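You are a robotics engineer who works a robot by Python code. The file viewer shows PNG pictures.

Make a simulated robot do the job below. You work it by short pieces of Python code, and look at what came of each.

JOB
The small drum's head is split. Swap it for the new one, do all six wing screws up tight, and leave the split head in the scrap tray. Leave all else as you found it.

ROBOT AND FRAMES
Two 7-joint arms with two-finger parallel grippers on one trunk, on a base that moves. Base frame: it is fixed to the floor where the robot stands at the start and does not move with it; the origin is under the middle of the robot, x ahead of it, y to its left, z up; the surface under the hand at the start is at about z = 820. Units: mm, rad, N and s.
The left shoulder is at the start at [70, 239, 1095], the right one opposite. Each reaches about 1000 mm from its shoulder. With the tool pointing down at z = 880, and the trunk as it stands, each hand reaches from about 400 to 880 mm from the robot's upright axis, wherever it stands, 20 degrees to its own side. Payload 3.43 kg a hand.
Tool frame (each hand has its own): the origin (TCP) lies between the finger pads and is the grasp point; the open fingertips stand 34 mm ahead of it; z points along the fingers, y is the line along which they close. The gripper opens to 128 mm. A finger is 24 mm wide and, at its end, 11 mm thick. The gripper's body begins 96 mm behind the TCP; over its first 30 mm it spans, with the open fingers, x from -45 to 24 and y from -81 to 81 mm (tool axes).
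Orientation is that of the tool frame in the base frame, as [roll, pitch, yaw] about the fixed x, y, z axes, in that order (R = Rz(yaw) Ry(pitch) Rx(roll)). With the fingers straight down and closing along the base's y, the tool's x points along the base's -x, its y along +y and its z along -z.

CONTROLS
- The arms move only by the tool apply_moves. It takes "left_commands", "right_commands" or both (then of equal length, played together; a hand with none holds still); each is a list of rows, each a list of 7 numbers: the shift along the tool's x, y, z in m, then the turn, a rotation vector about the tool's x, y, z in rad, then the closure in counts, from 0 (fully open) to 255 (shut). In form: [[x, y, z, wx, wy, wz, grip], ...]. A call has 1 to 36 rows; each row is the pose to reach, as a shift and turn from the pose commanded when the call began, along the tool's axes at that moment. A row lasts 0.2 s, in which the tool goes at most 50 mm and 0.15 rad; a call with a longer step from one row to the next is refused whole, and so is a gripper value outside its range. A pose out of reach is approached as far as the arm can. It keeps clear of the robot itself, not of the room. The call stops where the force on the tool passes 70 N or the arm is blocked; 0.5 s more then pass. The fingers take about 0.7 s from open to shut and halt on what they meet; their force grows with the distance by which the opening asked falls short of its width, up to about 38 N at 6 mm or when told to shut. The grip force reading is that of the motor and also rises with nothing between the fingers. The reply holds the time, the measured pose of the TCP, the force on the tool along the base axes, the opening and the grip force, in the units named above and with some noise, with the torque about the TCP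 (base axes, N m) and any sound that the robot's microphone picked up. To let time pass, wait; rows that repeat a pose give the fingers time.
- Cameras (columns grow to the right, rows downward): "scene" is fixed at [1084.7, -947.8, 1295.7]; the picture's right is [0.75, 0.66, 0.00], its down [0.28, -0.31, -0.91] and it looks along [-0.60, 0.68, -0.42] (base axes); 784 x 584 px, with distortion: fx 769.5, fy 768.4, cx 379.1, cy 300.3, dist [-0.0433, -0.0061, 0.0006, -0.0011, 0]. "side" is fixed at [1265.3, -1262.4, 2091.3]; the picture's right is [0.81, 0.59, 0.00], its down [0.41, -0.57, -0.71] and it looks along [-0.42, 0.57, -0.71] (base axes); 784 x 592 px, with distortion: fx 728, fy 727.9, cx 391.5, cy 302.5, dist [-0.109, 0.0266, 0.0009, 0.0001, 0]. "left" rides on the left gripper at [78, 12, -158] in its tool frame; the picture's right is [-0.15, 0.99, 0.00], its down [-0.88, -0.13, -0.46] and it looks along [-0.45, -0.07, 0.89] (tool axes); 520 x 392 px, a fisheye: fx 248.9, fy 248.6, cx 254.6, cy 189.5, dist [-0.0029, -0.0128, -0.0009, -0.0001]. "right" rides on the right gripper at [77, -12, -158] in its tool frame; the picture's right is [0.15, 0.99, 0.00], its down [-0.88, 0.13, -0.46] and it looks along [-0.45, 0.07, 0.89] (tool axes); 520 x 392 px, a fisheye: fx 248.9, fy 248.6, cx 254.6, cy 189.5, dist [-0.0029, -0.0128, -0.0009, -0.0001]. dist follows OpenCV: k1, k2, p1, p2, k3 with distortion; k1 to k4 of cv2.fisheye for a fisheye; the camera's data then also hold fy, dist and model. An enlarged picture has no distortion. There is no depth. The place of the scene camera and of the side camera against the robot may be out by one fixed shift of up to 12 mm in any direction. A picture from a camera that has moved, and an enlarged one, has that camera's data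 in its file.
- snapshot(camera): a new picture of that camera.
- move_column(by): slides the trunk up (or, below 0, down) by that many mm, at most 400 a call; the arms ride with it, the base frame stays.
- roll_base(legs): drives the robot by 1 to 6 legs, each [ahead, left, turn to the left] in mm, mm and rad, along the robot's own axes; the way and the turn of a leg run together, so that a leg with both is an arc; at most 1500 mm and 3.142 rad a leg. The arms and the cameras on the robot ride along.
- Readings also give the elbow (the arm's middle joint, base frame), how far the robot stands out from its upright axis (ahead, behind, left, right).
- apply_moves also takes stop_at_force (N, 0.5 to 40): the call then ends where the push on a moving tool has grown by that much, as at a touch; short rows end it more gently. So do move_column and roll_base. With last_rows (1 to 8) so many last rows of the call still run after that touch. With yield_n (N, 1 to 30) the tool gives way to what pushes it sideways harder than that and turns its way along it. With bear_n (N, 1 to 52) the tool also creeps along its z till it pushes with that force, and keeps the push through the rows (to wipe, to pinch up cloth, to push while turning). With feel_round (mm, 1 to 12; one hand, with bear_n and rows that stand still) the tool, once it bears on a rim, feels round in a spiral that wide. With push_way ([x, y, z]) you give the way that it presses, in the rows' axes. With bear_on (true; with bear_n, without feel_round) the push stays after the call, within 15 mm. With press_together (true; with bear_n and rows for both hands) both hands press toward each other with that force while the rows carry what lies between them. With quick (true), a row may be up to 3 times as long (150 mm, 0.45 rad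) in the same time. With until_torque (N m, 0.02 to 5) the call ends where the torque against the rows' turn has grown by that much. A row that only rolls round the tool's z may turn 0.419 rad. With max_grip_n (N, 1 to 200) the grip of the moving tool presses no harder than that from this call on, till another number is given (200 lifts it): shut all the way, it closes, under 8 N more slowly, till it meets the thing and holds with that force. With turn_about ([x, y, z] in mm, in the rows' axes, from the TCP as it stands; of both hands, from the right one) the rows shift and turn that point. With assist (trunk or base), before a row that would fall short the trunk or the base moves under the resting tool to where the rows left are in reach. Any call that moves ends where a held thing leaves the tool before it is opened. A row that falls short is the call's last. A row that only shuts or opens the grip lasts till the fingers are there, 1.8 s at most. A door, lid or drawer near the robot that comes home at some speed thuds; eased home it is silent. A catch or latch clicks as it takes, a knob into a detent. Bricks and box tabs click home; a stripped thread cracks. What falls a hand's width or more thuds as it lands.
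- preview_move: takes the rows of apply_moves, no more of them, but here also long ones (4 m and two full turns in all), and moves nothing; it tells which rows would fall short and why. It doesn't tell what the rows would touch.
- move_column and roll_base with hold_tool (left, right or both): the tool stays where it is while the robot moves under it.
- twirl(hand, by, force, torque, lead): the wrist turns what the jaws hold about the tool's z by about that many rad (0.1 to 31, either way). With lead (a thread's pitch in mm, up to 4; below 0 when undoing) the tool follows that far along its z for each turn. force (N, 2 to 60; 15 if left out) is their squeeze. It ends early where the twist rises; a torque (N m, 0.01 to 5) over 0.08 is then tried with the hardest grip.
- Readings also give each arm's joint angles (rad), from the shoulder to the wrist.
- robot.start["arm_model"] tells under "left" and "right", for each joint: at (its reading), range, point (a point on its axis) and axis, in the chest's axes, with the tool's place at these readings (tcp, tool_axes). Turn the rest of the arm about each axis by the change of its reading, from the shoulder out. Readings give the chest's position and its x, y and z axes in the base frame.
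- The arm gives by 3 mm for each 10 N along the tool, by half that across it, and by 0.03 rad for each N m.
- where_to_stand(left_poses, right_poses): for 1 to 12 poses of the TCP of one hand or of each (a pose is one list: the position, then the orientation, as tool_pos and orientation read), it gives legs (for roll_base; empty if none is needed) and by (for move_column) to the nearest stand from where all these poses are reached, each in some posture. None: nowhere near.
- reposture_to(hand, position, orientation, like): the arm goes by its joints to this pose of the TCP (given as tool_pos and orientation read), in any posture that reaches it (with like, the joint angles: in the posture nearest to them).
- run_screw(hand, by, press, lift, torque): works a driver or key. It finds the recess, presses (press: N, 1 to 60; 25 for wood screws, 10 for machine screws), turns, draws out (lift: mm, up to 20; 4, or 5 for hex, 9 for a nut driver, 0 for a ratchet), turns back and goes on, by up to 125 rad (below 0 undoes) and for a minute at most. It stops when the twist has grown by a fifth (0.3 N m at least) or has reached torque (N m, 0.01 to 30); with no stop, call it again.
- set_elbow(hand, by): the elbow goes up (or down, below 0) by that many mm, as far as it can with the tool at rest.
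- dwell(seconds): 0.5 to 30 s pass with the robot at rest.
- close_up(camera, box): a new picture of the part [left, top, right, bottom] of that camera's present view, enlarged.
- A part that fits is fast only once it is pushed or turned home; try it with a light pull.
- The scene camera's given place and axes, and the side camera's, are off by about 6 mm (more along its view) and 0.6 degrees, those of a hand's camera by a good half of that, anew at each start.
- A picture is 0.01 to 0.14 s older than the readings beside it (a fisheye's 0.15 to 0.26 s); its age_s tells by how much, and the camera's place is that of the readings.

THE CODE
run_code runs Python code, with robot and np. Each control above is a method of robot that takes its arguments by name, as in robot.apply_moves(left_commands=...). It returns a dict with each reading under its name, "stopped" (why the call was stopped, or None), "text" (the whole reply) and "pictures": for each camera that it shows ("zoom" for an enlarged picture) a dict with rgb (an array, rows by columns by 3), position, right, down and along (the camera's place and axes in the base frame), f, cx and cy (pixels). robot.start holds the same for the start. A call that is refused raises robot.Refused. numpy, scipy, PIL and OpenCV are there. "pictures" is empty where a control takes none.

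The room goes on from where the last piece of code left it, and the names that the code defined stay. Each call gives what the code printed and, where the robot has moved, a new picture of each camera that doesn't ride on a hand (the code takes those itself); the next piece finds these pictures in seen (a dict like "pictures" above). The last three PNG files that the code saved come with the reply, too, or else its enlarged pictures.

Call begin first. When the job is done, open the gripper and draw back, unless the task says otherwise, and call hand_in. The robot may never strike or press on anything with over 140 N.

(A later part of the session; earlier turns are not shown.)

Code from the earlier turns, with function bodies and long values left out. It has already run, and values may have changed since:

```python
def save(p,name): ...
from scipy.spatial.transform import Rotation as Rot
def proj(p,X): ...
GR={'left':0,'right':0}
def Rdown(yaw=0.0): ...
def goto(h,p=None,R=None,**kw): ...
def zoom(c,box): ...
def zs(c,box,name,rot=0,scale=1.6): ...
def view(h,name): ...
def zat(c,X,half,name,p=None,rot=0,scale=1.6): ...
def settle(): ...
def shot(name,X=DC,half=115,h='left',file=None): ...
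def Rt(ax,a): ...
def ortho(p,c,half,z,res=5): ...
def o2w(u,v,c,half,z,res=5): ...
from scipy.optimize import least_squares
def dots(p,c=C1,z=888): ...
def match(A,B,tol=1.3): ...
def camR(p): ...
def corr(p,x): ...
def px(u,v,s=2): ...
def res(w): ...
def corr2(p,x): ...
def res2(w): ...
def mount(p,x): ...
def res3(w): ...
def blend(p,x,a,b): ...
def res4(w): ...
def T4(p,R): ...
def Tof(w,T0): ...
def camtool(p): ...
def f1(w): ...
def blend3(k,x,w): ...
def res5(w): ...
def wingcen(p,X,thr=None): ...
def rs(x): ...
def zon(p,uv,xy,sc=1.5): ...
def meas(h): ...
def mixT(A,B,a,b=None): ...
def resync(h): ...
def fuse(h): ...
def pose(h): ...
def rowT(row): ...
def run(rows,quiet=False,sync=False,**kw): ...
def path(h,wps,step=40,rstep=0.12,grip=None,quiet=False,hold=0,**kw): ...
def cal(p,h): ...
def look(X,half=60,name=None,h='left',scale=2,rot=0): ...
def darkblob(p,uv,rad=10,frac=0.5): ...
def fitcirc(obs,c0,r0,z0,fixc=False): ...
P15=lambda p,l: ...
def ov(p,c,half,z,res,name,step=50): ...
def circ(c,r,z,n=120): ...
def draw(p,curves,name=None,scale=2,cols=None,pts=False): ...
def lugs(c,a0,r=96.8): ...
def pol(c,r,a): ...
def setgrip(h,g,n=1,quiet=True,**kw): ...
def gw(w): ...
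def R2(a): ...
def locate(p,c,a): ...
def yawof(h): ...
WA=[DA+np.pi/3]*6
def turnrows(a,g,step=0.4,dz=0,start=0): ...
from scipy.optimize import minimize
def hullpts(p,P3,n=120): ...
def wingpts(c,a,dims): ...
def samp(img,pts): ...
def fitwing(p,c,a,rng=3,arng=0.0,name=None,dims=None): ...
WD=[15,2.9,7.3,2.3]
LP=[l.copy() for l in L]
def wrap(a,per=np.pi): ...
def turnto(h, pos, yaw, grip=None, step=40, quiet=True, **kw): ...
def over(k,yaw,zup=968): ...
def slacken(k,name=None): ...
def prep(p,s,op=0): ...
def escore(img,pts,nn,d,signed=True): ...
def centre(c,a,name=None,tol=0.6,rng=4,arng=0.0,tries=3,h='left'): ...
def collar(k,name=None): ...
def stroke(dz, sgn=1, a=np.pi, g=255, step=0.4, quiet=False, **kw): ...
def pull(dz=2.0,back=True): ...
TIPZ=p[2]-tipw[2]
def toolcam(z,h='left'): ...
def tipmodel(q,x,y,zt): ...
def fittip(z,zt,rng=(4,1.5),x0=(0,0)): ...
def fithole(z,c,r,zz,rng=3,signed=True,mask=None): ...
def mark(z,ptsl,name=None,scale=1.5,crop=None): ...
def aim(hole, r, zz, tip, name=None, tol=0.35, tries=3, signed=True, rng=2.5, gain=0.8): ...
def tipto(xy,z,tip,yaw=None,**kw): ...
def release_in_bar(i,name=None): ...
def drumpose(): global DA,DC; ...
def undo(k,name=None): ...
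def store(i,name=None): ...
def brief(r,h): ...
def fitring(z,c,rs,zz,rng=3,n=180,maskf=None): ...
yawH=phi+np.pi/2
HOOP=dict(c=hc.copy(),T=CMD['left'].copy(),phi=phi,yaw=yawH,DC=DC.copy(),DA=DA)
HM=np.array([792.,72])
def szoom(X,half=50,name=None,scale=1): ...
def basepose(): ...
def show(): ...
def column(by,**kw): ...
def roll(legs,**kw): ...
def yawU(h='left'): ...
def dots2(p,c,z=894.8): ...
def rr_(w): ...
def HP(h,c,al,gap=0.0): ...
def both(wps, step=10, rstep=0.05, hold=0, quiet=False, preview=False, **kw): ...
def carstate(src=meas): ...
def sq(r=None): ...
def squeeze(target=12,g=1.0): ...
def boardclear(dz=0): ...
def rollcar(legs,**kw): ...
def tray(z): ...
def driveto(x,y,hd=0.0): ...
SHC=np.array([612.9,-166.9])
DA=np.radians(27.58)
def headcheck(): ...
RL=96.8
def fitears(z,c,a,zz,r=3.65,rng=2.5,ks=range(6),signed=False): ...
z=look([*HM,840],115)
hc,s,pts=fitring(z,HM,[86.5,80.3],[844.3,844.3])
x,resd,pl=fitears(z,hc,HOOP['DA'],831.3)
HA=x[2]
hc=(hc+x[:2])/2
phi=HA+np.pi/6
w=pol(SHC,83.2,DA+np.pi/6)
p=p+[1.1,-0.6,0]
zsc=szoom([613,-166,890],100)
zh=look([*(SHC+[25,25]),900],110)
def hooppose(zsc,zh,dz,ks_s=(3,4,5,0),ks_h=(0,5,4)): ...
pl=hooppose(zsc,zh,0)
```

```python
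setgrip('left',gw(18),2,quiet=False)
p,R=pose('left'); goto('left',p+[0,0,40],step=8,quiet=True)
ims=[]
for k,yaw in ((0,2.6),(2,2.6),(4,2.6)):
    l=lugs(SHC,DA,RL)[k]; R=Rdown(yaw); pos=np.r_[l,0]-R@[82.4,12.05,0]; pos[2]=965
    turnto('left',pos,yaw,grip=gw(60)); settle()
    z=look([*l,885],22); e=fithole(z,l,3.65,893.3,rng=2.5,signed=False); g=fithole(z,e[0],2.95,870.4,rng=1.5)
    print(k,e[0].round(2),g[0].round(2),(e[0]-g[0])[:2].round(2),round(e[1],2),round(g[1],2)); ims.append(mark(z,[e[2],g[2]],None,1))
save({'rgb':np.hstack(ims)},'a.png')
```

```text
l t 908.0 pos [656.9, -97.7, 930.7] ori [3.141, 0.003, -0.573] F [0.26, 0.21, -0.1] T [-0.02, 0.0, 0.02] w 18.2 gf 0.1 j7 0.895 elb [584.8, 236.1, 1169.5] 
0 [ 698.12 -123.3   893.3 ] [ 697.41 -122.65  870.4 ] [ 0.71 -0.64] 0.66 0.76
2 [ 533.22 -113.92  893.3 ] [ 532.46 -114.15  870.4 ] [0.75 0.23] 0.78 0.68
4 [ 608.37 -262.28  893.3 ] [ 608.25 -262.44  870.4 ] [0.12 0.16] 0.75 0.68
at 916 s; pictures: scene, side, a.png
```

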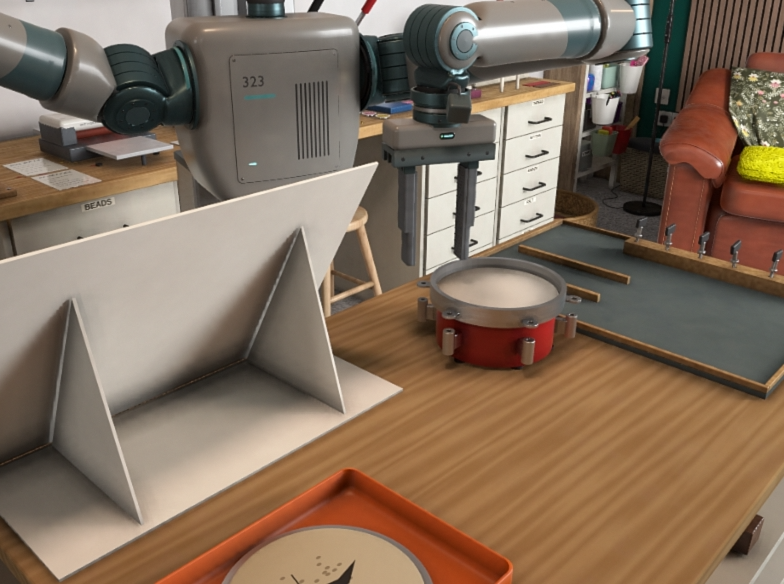

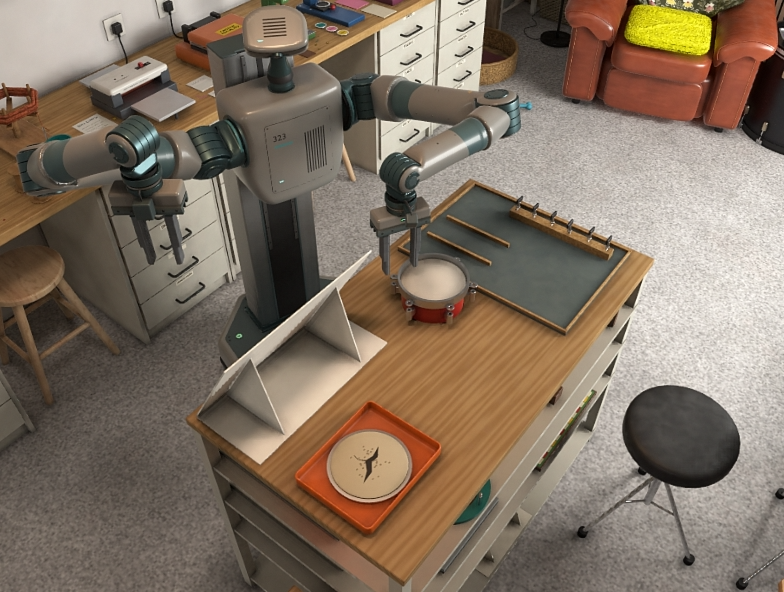

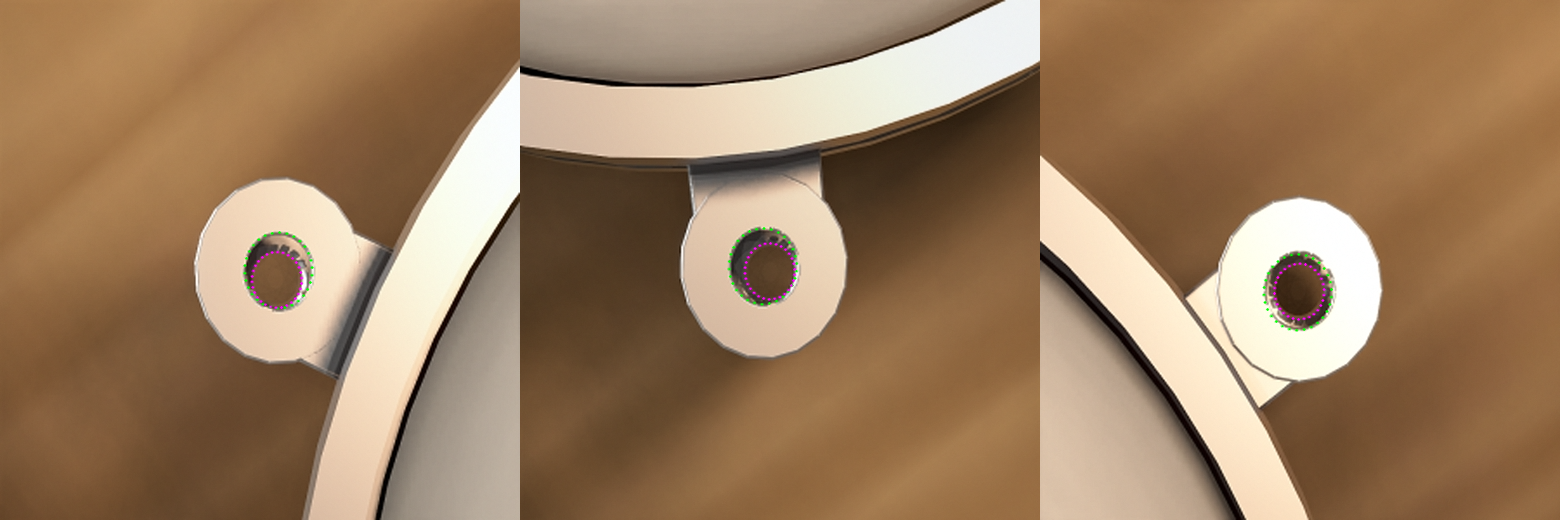

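```python
PIV=839.5
def tiltR(c,hole):
    v=np.array(c)-np.r_[hole[:2],PIV]; v/=np.linalg.norm(v); ax=np.cross([0,0,1.],v)
    return Rot.from_rotvec(ax/max(np.linalg.norm(ax),1e-9)*np.arccos(v[2])).as_matrix()
def fitlean(z,hole,a,c0=None,rng=8,name=None):
    def mdl(w):
        d=np.array(w[:2]); c=np.r_[hole[:2]+d,PIV+np.sqrt(44.7**2-d@d)]; Rl=tiltR(c,hole)
        return c,Rl,wingpts(np.zeros(3),a+w[2]/15,WD)@Rl.T+c
    mmpx=np.linalg.norm(np.r_[hole[:2],884]-z['position'])/z['f']; i1=prep(z,0.4/mmpx); i2=prep(z,1.0); best=(-9,)
    d0=np.zeros(2) if c0 is None else c0[:2]-hole[:2]
    for dx in np.arange(-rng,rng+.01,0.7):
        for dy in np.arange(-rng,rng+.01,0.7):
            w=[d0[0]+dx,d0[1]+dy,0]; s=escore(i1,*hullpts(z,mdl(w)[2]),0.6/mmpx)
            if s>best[0]: best=(s,w)
    w0=np.array(best[1],float)
    s=minimize(lambda w:-escore(i2,*hullpts(z,mdl(w)[2]),2.0),w0,method='Nelder-Mead',options=dict(initial_simplex=np.vstack([w0,w0+0.4*np.eye(3)]),xatol=0.01,fatol=1e-4))
    c,Rl,P=mdl(s.x)
    if name: mark(z,[hullpts(z,P)[0]],name)
    return c,Rl,a+s.x[2]/15,-s.fun
BH=[np.array([619.3+55*i,248.7-2.26*i]) for i in range(6)]
def approach(i,name=None):
    p,_=pose('left')
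    if p[2]<985: goto('left',[p[0],p[1],990],step=20,quiet=True)
    turnto('left',[*BH[i],990],1.53,grip=gw(34))
    goto('left',[*BH[i],932],step=15,hold=2,quiet=True)
    z=look([*BH[i],880],35); c,Rl,a,s=fitlean(z,BH[i],1.53,name=name)
    print('   lean',(c[:2]-BH[i]).round(2),'a',round(a,3),'score',round(s,2),'tilt deg',np.degrees(Rot.from_matrix(Rl).as_rotvec()).round(1)); assert s>0.4
    return c,Rl,a
c,Rl,a=approach(0,'a.png')
szoom([*BH[0],865],35,'b.png')
```

```text
lean [4.11 3.86] a 1.522 score 0.52 tilt deg [-5.   5.3  0. ]
at 923 s; pictures: scene, side, a.png, b.png
```

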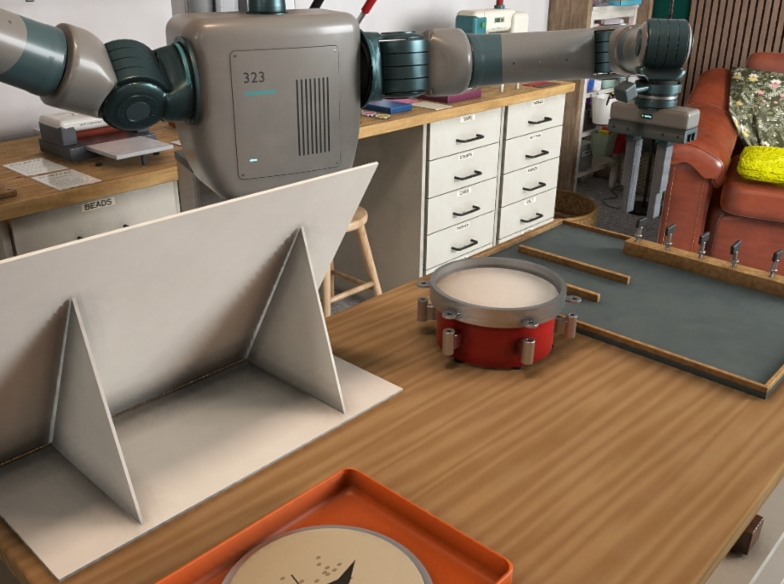

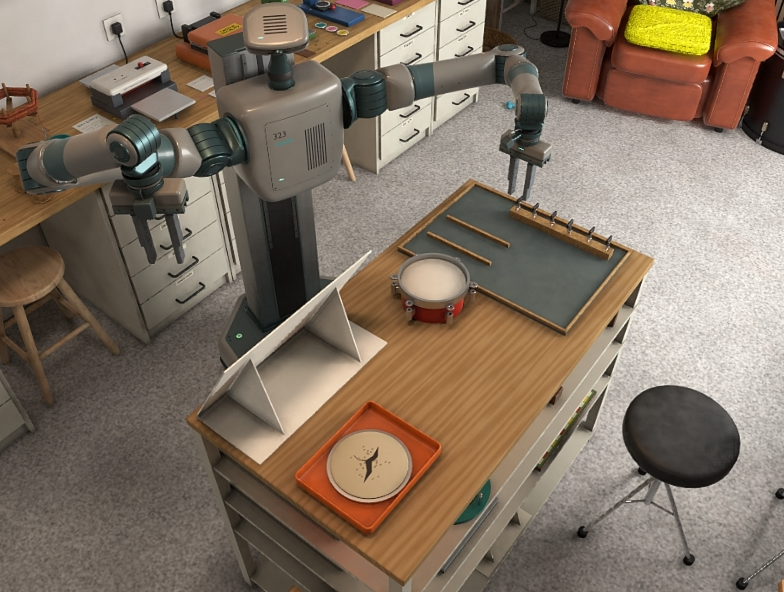

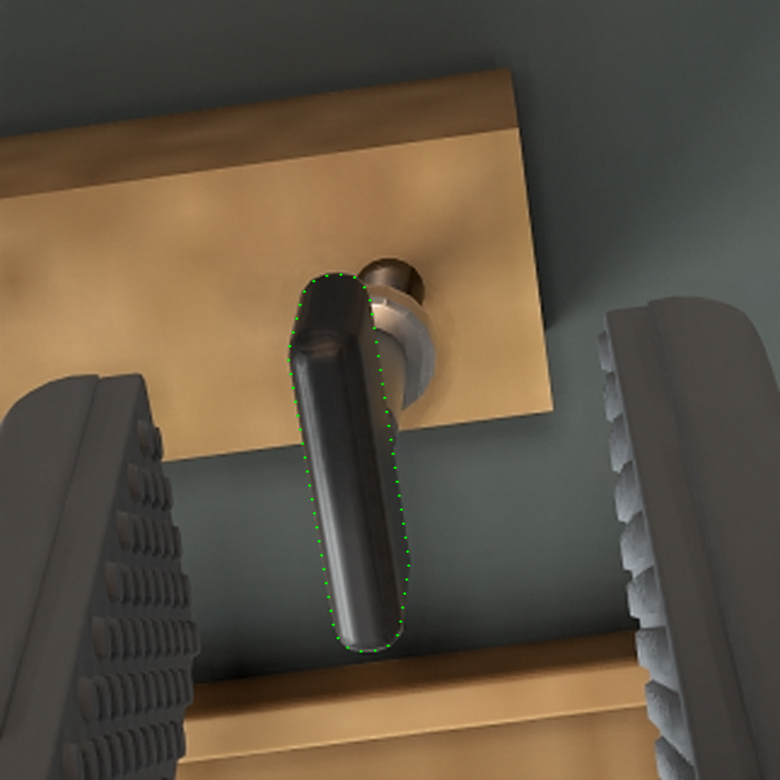

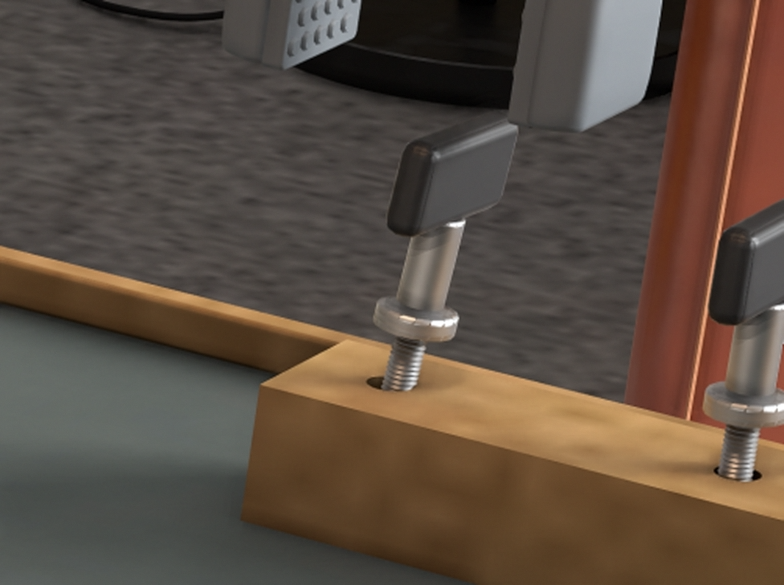

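```python
def inhand(name=None):
    p,R=pose('left'); z=look(p+R[:,2]*55,35); q=toolcam(z)
    t,s,pts=fittip(z,TIPZ,rng=(5,1.5))
    # the wing's near end, which stands out of the fingers
    i2=prep(z,1.0); best=(-9,)
    def wm(x):
        P=wingpts(np.array([x,0,25.3]),0,WD); pw,nn=hullpts(q,P,300); m=pw[:,1]<pw[:,1].min()+17; return pw[m],nn[m]
    for x in np.arange(-3,3.01,0.1):
        sc=escore(i2,*wm(x),1.5)
        if sc>best[0]: best=(sc,x)
    tilt=(t[0]-best[1])/55.7
    print('   in hand: tip',t.round(2),round(s,2),'wing x',round(best[1],2),round(best[0],2),'tilt deg',round(np.degrees(tilt),2))
    if name: mark(z,[pts,np.repeat(wm(best[1])[0],2,0)],name)
    return t,best[1],s
def grab(i,c,Rl,a,name=None):
    R=Rl@Rdown(a); P=c-R[:,2]*25.3
    path('left',[(P-R[:,2]*20,R,8)],rstep=0.05,quiet=True)
    r=goto('left',P,R,step=4,stop_at_force=4,hold=1,quiet=True); assert not r['stopped']
    for it in range(2):
        z=look(c,35); c,Rl2,a2,s=fitlean(z,BH[i],a,c0=c,rng=1.5); tp,tR=z['tool']; e=tR.T@(c-tp); print('   e',e.round(2),round(s,2))
        if abs(e[0])<0.6 and abs(e[1])<1.0 or it==1: break
        run({'left':[[e[0]/1000*f,e[1]/1000*f,0,0,0,0,GR['left']] for f in (.3,.6,.85,.85)]},quiet=True)
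    setgrip('left',gw(12),1); r=setgrip('left',255,3,quiet=False); assert 4<r['left_grip_width']<6.5
    p,R=pose('left'); piv=p+R[:,2]*70; Rv=Rdown(a)
    n=4; wps=[]
    for j in range(1,n+1):
        Rj=R@Rot.from_rotvec(Rot.from_matrix(R.T@Rv).as_rotvec()*j/n).as_matrix(); wps.append((piv+[0,0,0.5*j]-Rj[:,2]*70,Rj,3))
    r=path('left',wps,hold=1,quiet=True); print('   upright F',r['left_contact_force'])
    p,R=pose('left'); r=goto('left',p+[0,0,45],step=3,stop_at_force=6,hold=1,quiet=True); assert not r['stopped']
    return inhand(name)
t,wx,s=grab(0,c,Rl,a,'a.png')
p,R=pose('left'); szoom(p+[0,0,-50],35,'b.png')
```

```text
e [ 2.25 -0.64 24.69] 0.62
   e [-0.6   0.2  25.33] 0.63
l t 927.6 pos [625.5, 253.9, 909.7] ori [3.055, -0.091, -1.617] F [-0.14, -0.67, -0.1] T [-0.02, 0.01, 0.04] w 5.5 gf 37.7 j7 -0.714 elb [406.8, 517.4, 1114.1] 
   upright F [-0.1, -0.2, -0.1]
   in hand: tip [-2.51 -0.14 81.05] 0.72 wing x -0.9 0.71 tilt deg -1.66
at 933 s; pictures: scene, side, a.png, b.png
```

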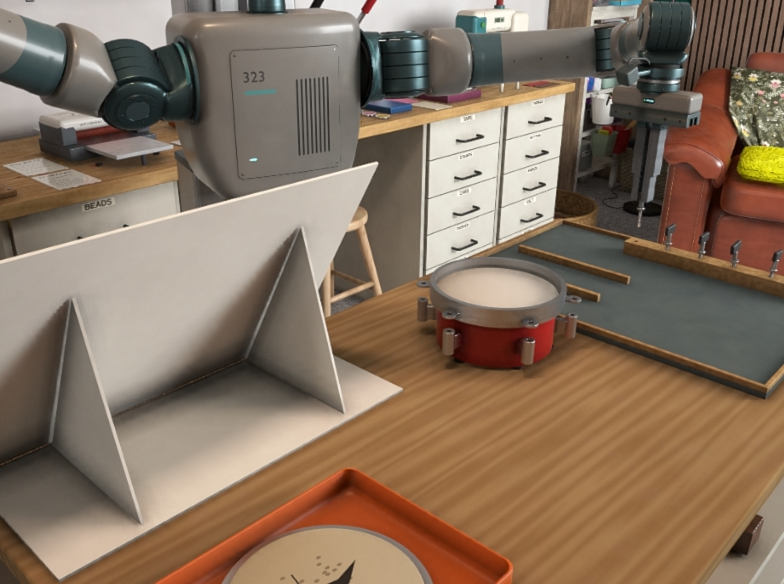

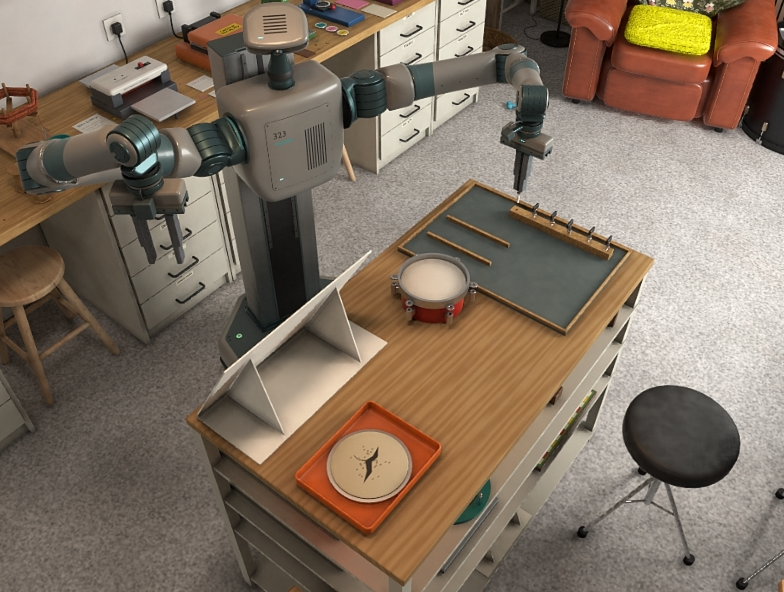

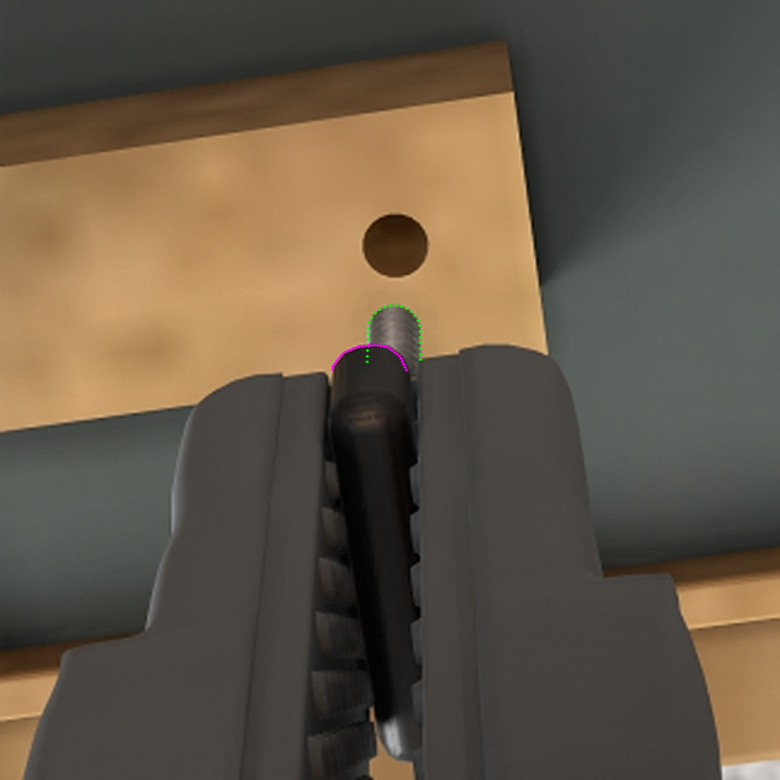

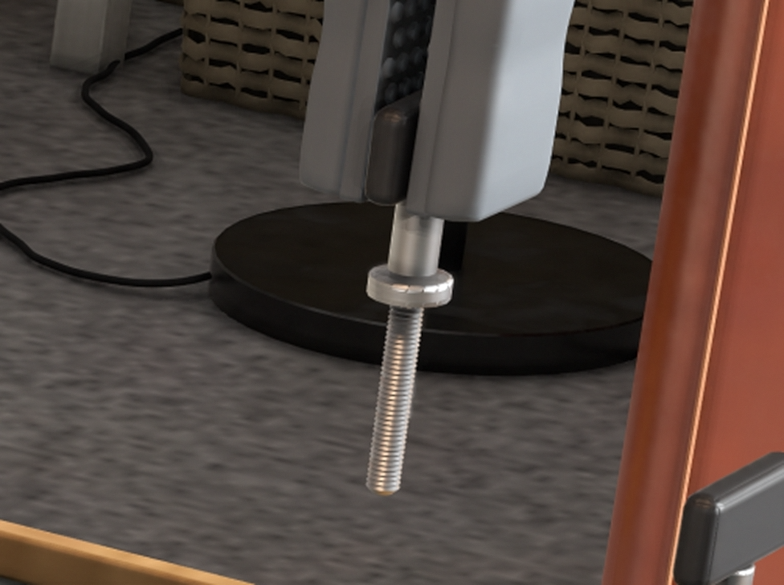

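```python
def Rscrew(yaw,t,wx): return Rdown(yaw)@Rt('y',-(t[0]-wx)/55.7)
def tipnow(t): p,R=pose('left'); return p+R@t
def tipgo(xy,z,t,R=None,**kw):
    R=pose('left')[1] if R is None else R
    return goto('left',np.array([xy[0],xy[1],z])-R@t,R,**kw)
DC=SHC.copy()
def toear(k,yaw,t,wx,name=None):
    l=lugs(DC,DA,RL)[k]; p,R=pose('left')
    goto('left',[p[0],p[1],1025],step=25,quiet=True)
    turnto('left',[*l,1025],yaw)
    tipgo(l,916,t,Rscrew(yaw,t,wx),step=10,hold=2,quiet=True)
    z=look([*l,893],35); e,s,pts=fithole(z,l,3.65,893.3,rng=5,signed=False)
    e2,s2,pts2=fithole(z,e,9.0,893.3,rng=1.5,signed=False)
    print('   ear',e.round(2),round(s,2),'outer',e2.round(2),round(s2,2),'pred',l.round(2))
    if name: mark(z,[pts,pts2],name)
    assert s>0.4 and np.linalg.norm(e-e2)<1.2
    tipgo(e,897,t,step=6,hold=1,quiet=True)
    return aim(e,3.65,893.3,t,signed=False,rng=1.8,tol=0.5)[0]
k=5; yaw=3.6
e=toear(k,yaw,t,wx,'a.png')
p,R=pose('left'); r=goto('left',p+[0,0,873.5-tipnow(t)[2]],step=1.5,stop_at_force=2.5,hold=1); print(tipnow(t))
zl=look([*e[:2],875],25,'b.png',scale=1.5)
szoom([*e[:2],885],35,'c.png')
```

```text
ear [ 693.55 -218.51  893.3 ] 0.76 outer [ 693.36 -218.37  893.3 ] 0.67 pred [ 694.61 -218.8 ]
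   aim [ 693.24 -218.41  893.3 ] score 0.65 e [-0.56  0.09 -3.59]
   aim [ 692.46 -218.63  893.3 ] score 0.69 e [-0.87 -0.25 -3.47]
   aim [ 692.88 -219.15  893.3 ] score 0.62 e [ 0.02 -0.62 -3.59]
l t 945.5 pos [693.0, -216.8, 954.8] ori [-3.141, -0.027, 0.46] F [-0.8, -1.1, 0.2] T [-0.02, 0.0, 0.0] w 5.5 gf 37.4 j7 1.854 elb [591.5, 107.5, 1179.3] 
[ 692.506 -218.389  873.53 ]
at 946 s; pictures: scene, side, a.png, b.png, c.png
```

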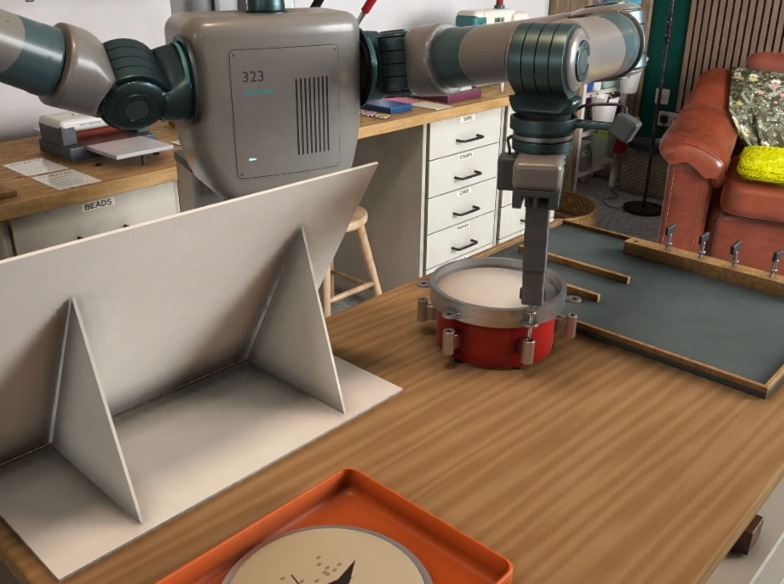

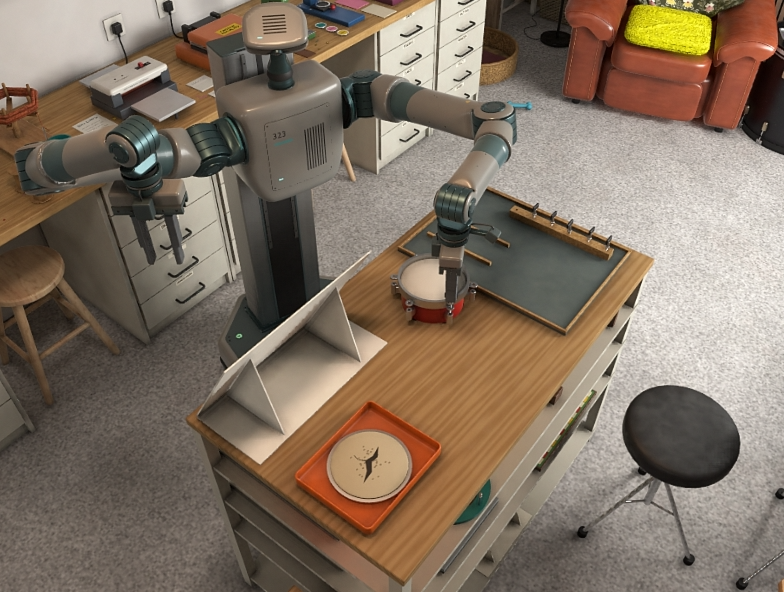

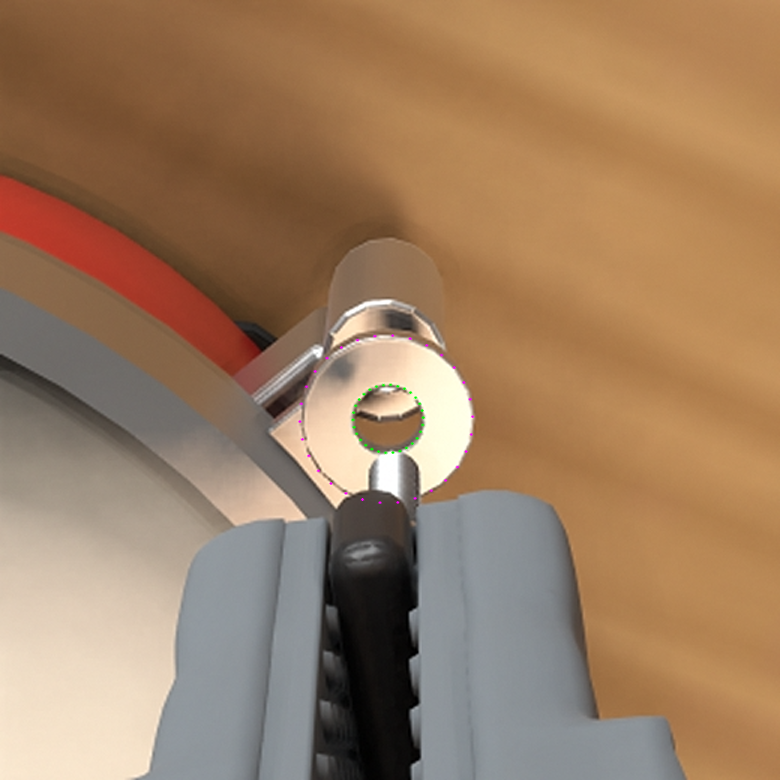

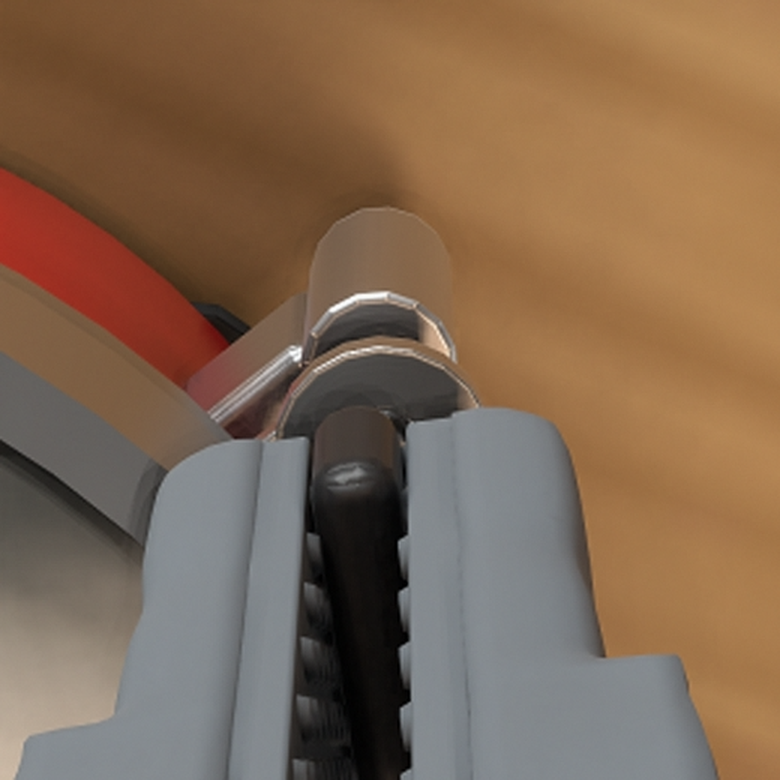

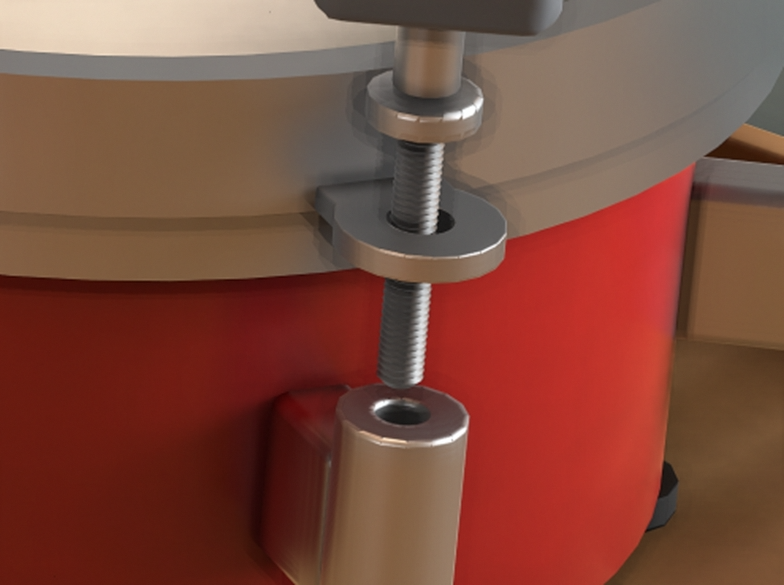

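```python
p,R=pose('left'); r=goto('left',p+[0,0,863-tipnow(t)[2]],step=0.7,stop_at_force=2.5); print(tipnow(t))
LP[k]=tipnow(t)[:2]
C_=[collar(k)]
def axisturn(a,t,wx,dz=0.0,step=0.14,**kw):
    # turn by a (anticlockwise from above) about the held screw's own axis, sinking by dz
    d=np.array([t[0]-wx,0,55.7]); d/=np.linalg.norm(d); n=int(np.ceil(abs(a)/step)); rows=[]
    for i in range(1,n+1):
        rv=-d*a*i/n; Rm=Rot.from_rotvec(rv).as_matrix(); sh=t-Rm@t+d*dz*min(1,3*i/n)
        rows.append([float(x) for x in (*(sh/1000),*rv,255)])
    return run({'left':rows+[rows[-1]]*2},**kw)
r=axisturn(-2.8,t,wx,dz=1.0,until_torque=0.12)
C_.append(collar(k))
r=run({'left':[[0,0,-0.001*f,0,0,0,255] for f in (.5,1,1.5,2,2.5,2.5,2.5,2.5)]})
C_.append(collar(k))
r=run({'left':[[0,0,0.001*f,0,0,0,255] for f in (.5,1,1.5,2,2,2,2)]})
C_.append(collar(k))
save({'rgb':np.hstack([c_['rgb'][:,250:530] for c_ in C_])},'b.png')
```

```text
l t 949.1 pos [693.2, -218.6, 946.4] ori [-3.138, -0.025, 0.459] F [-3.1, -0.3, -0.7] T [0.0, 0.07, 0.02] w 5.5 gf 37.9 j7 1.85 elb [593.4, 107.8, 1173.8] STOP:stopped in row 15 (left hand): the force on the tool changed by as much as was asked; the 
[ 692.576 -218.432  865.315]
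l t 953.6 pos [693.3, -218.3, 946.1] ori [-3.134, -0.027, -2.341] F [4.08, -2.75, 2.11] T [-0.02, -0.05, 0.01] w 5.5 gf 38.1 j7 -0.96 elb [597.2, 112.5, 1151.7] 
l t 955.3 pos [693.0, -218.4, 946.2] ori [-3.134, -0.024, -2.344] F [2.41, -1.54, -1.39] T [-0.05, -0.12, 0.0] w 5.5 gf 37.9 j7 -0.962 elb [597.2, 112.5, 1151.7] 
l t 956.8 pos [692.9, -218.7, 946.1] ori [-3.137, -0.025, -2.343] F [2.54, -1.56, 0.39] T [-0.02, -0.04, -0.02] w 5.5 gf 38.1 j7 -0.962 elb [599.0, 111.4, 1149.9]
at 957 s; pictures: scene, side, b.png
```

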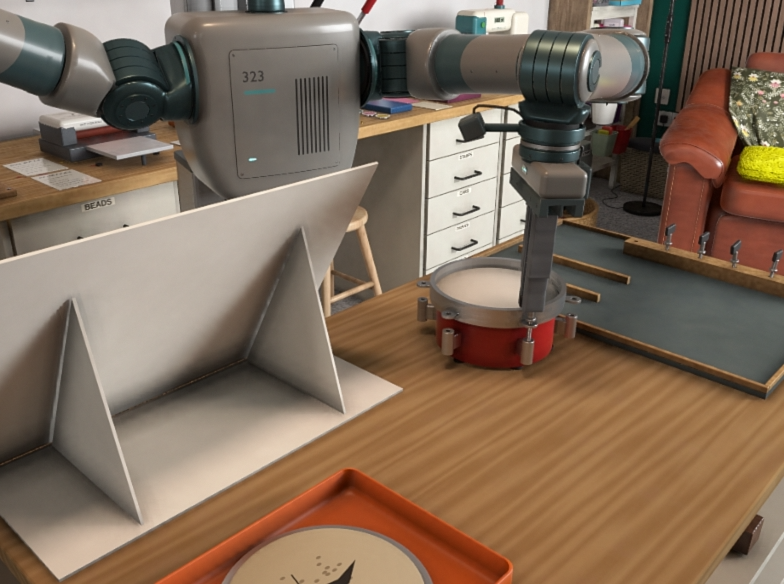

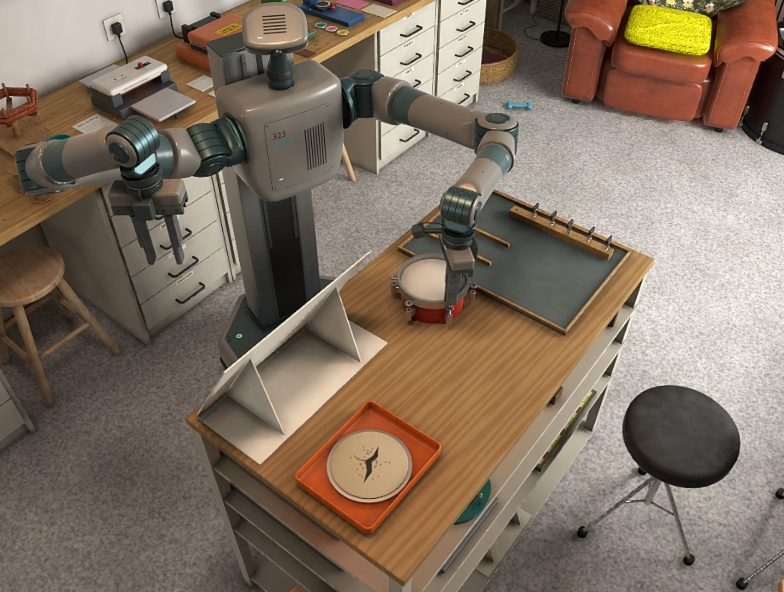

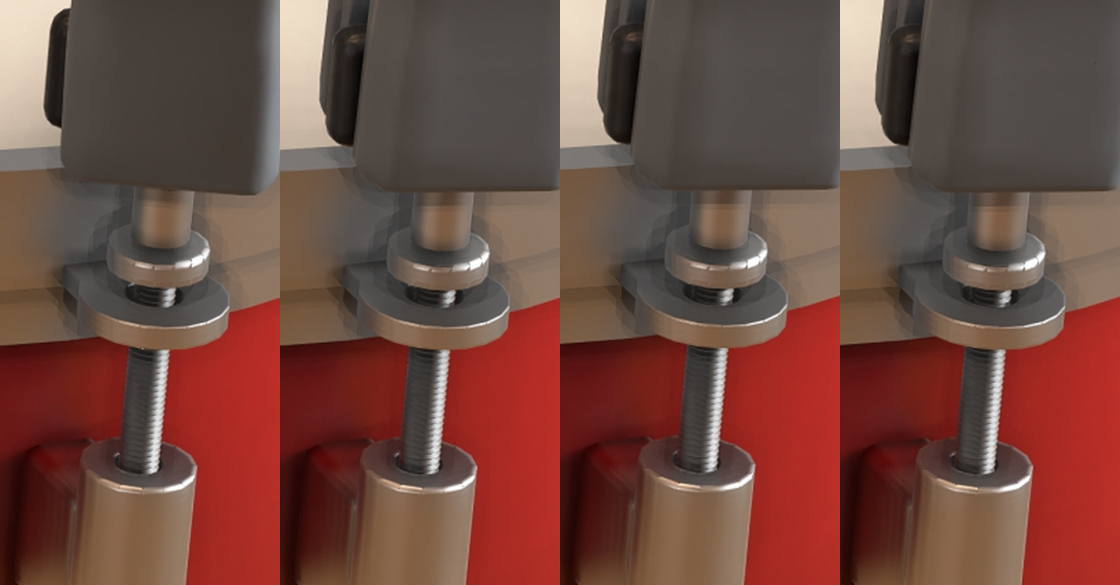

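```python
TURNS=[0.0]*6; TURNS[5]=2.8/(2*np.pi)
def wz(k): return 922.3-0.8*TURNS[k]
def regrip(k,name=None,first=False):
    # open, come upright, go back half a turn, centre on the wing
    y=yawU(); setgrip('left',gw(40),1)
    if first:
        r=goto('left',[*LP[k],wz(k)+25.5],Rdown(y),step=3,rstep=0.02,quiet=True)
    run({'left':turnrows(np.pi,gw(40),0.4)+[turnrows(np.pi,gw(40))[-1]]},quiet=True)
    c,a,e=centre([*LP[k],wz(k)],y+np.pi,name,rng=3); LP[k]=c[:2]
def cw(k,a=np.pi,tq=0.1,step=0.3):
    y0=yawU(); r=setgrip('left',255,1); assert 4<r['left_grip_width']<6.5,r['left_grip_width']
    rows=turnrows(-a,255,step); r=run({'left':rows+[rows[-1]]*2},quiet=True,until_torque=tq)
    d=y0-yawU(); TURNS[k]+=d/(2*np.pi); WA[k]=yawU()
    print('    turn',round(d,2),'total',round(TURNS[k],2),'Tz',r['left_torque'][2],'F',r.get('left_mean force',r['left_contact_force']),'j7',r['left_joint angles'][6])
    return r
def back(dz=0.4):
    go=gw(40); rows=[[0,0,0,0,0,0,go]]+turnrows(np.pi,go,0.4); last=list(rows[-1]); last[2]=dz/1000
    return run({'left':rows+[last,list(last)]},quiet=True)
def rundown(k,n,name=None):
    regrip(k,name,first=True)
    for i in range(n):
        if i: back()
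        r=cw(k)
        if r['stopped']: break
    setgrip('left',gw(40),1)
rundown(5,6,'a.png')
C_=[C_[0],collar(5)]; save({'rgb':np.hstack([c_['rgb'][:,200:580] for c_ in C_])},'b.png')
```

```text
wing [ 693.55 -219.48  921.94] 3.936 score 0.74 e [-0.75  1.32 25.7 ] da -0.006
   wing [ 693.32 -219.89  921.94] 3.937 score 0.73 e [-0.27 -0.3  25.19] da -0.003
    turn 3.14 total 0.95 Tz 0.04 F [1.1, -0.66, -0.15] j7 -0.948
    turn 3.14 total 1.45 Tz 0.05 F [0.26, -2.94, 1.35] j7 -0.955
    turn 3.14 total 1.95 Tz 0.05 F [1.63, -1.24, 0.12] j7 -0.955
    turn 3.14 total 2.45 Tz 0.01 F [0.75, -0.54, -0.01] j7 -0.956
    turn 3.14 total 2.95 Tz 0.02 F [1.59, -1.1, 0.07] j7 -0.953
    turn 3.14 total 3.45 Tz 0.05 F [0.84, -1.08, 0.11] j7 -0.956
at 998 s; pictures: scene, side, a.png, b.png
```

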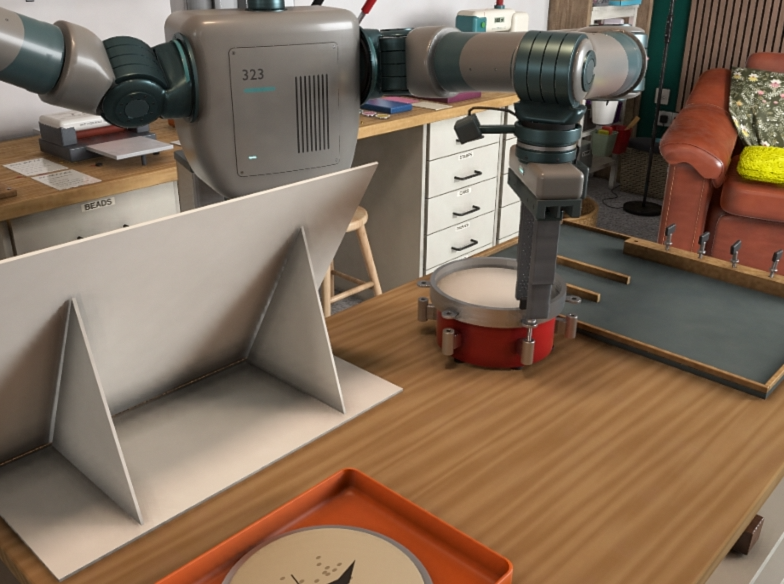

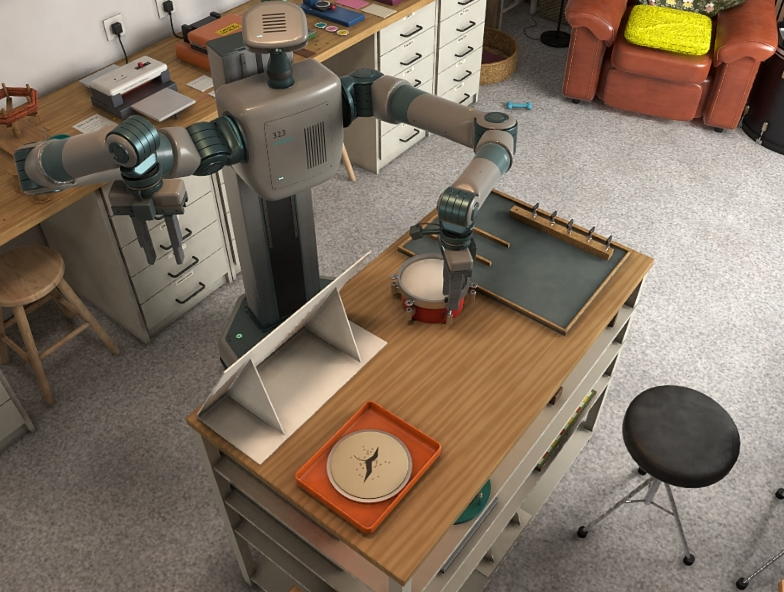

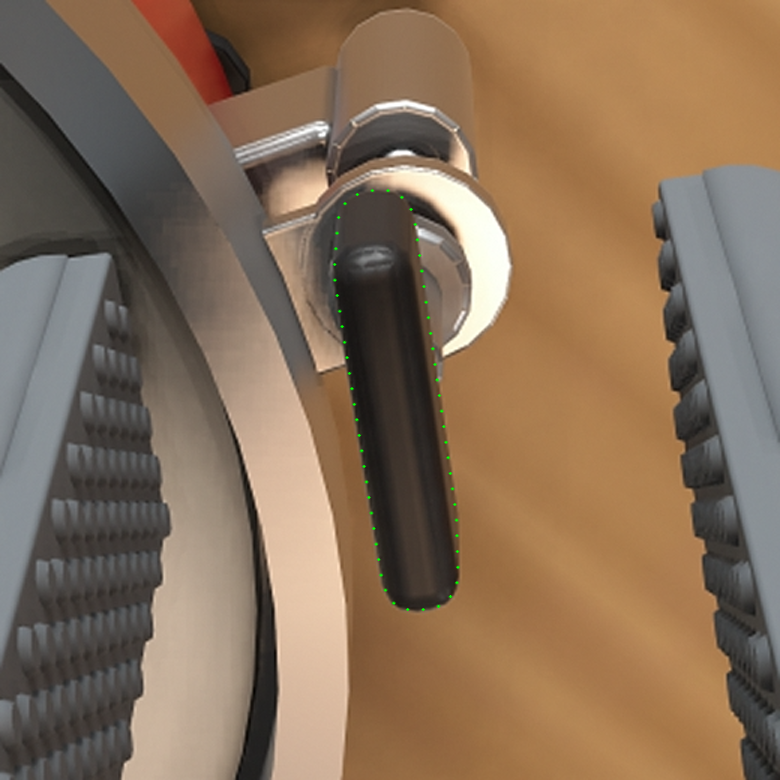

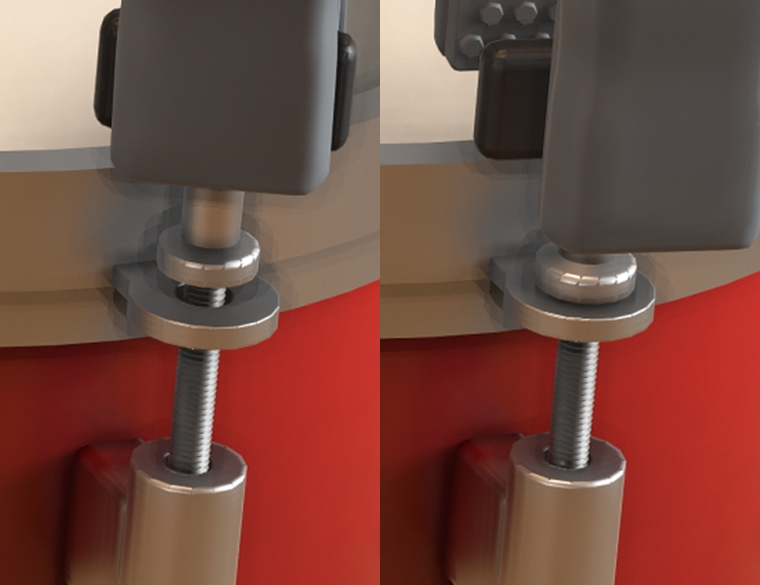

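```python
def seat(k,t,wx):
    p,R=pose('left'); r=goto('left',p+[0,0,873.5-tipnow(t)[2]],step=1.5,stop_at_force=3,quiet=True)
    print('   through ear: tip',tipnow(t).round(2),r['left_contact_force'])
    if tipnow(t)[2]>876: return False
    for j in range(3):
        p,R=pose('left'); r=goto('left',p+[0,0,863-tipnow(t)[2]],step=0.7,stop_at_force=2.5,quiet=True)
        r=settle(); zt=(meas('left')@np.r_[t,1])[2]; print('   tip z',round(zt,2),r['left_mean force'])
        if zt<867.7: return True
        F=np.array(r['left_mean force'])
        if np.hypot(*F[:2])<1.2: break
        p,R=pose('left'); goto('left',p+0.25*np.array([F[0],F[1],0]),step=0.5,quiet=True)
    return False
def start(k,t,wx,a=2.8):
    LP[k]=tipnow(t)[:2]; y0=yawU()
    r=axisturn(-a,t,wx,dz=1.0,until_torque=0.12,quiet=True); TURNS[k]=(y0-yawU())/(2*np.pi); print('   start',TURNS[k],r['left_mean force'] if not r['stopped'] else '',r['left_torque'])
    z1=r['left_tool_pos'][2]
    r=run({'left':[[0,0,-0.001*f,0,0,0,255] for f in (.5,1,1.5,2,2.5,3,3,3,3)]},quiet=True); print('   pull',r['left_mean force'],round(r['left_tool_pos'][2]-z1,1))
    ok=r['left_mean force'][2]<-0.9
    run({'left':[[0,0,0.001*f,0,0,0,255] for f in (.5,1,1.5,2,2.5,2.5)]},quiet=True)
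    return ok
def fit_screw(k,i,yaw):
    c,Rl,a=approach(i); t,wx,s=grab(i,c,Rl,a,'a.png'); assert s>0.45 and abs(t[0]-wx)<4
    G_['t']=t; G_['wx']=wx
    e=toear(k,yaw,t,wx,'b.png')
    assert seat(k,t,wx),'not in the lug'
    print('   caught',start(k,t,wx))
    rundown(k,6); szoom([*LP[k],897],40,'c.png')
G_={}
fit_screw(2,1,3.75)
```

```text
lean [-1.    0.64] a 1.52 score 0.62 tilt deg [-0.8 -1.3  0. ]
   e [-0.21 -0.57 25.11] 0.63
l t 1008.5 pos [673.0, 246.8, 909.1] ori [-3.124, -0.017, -1.624] F [-0.17, -0.12, 0.14] T [-0.01, -0.02, -0.01] w 5.3 gf 37.9 j7 -0.71 elb [435.5, 498.2, 1118.4] 
   upright F [-0.1, 0.5, 0.0]
   in hand: tip [-1.7  -0.02 81.05] 0.75 wing x -0.6 0.76 tilt deg -1.14
   ear [ 533.21 -112.74  893.3 ] 0.7 outer [ 533.06 -112.74  893.3 ] 0.61 pred [ 531.19 -115.  ]
   aim [ 533.06 -114.15  893.3 ] score 0.54 e [-0.21 -1.75 -4.17]
   aim [ 531.65 -115.41  893.3 ] score 0.54 e [-1.87 -1.46 -4.03]
   aim [ 531.51 -116.85  893.3 ] score 0.48 e [-0.01 -2.01 -4.  ]
   through ear: tip [ 531.52 -115.02  873.41] [-0.1, -0.7, 0.0]
l t 1030.3 pos [532.3, -115.0, 947.7] ori [3.141, -0.02, 0.607] F [0.6, 1.7, -0.3] T [-0.01, 0.04, -0.01] w 5.3 gf 38.1 j7 2.45 elb [582.3, 217.9, 1213.5] STOP:stopped in row 12 (left hand): the force on the tool changed by as much as was asked; the 
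   tip z 866.63 [0.12, 2.35, -0.96]
   start 0.44577313902073373 [0.83, 1.5, 3.0] [0.09, -0.14, 0.02]
   pull [0.79, -0.24, -4.04] 0.2
   caught True
   wing [ 531.82 -115.31  921.94] 4.102 score 0.76 e [-0.61  0.26 25.57] da 0.011
   wing [ 531.53 -114.9   921.94] 4.1 score 0.76 e [ 0.01 -0.33 25.55] da 0.0
    turn 3.14 total 0.95 Tz 0.03 F [-0.88, 0.87, 0.09] j7 -0.318
    turn 3.14 total 1.45 Tz 0.01 F [-0.33, 1.36, 0.12] j7 -0.323
    turn 3.14 total 1.95 Tz 0.04 F [-0.99, 1.33, 0.09] j7 -0.318
    turn 3.14 total 2.45 Tz 0.06 F [-0.17, 1.96, 0.31] j7 -0.319
    turn 3.14 total 2.95 Tz 0.03 F [-0.97, 0.83, 1.85] j7 -0.318
    turn 3.14 total 3.45 Tz 0.05 F [1.78, -0.43, 0.36] j7 -0.316
at 1079 s; pictures: scene, side, a.png, b.png, c.png
```

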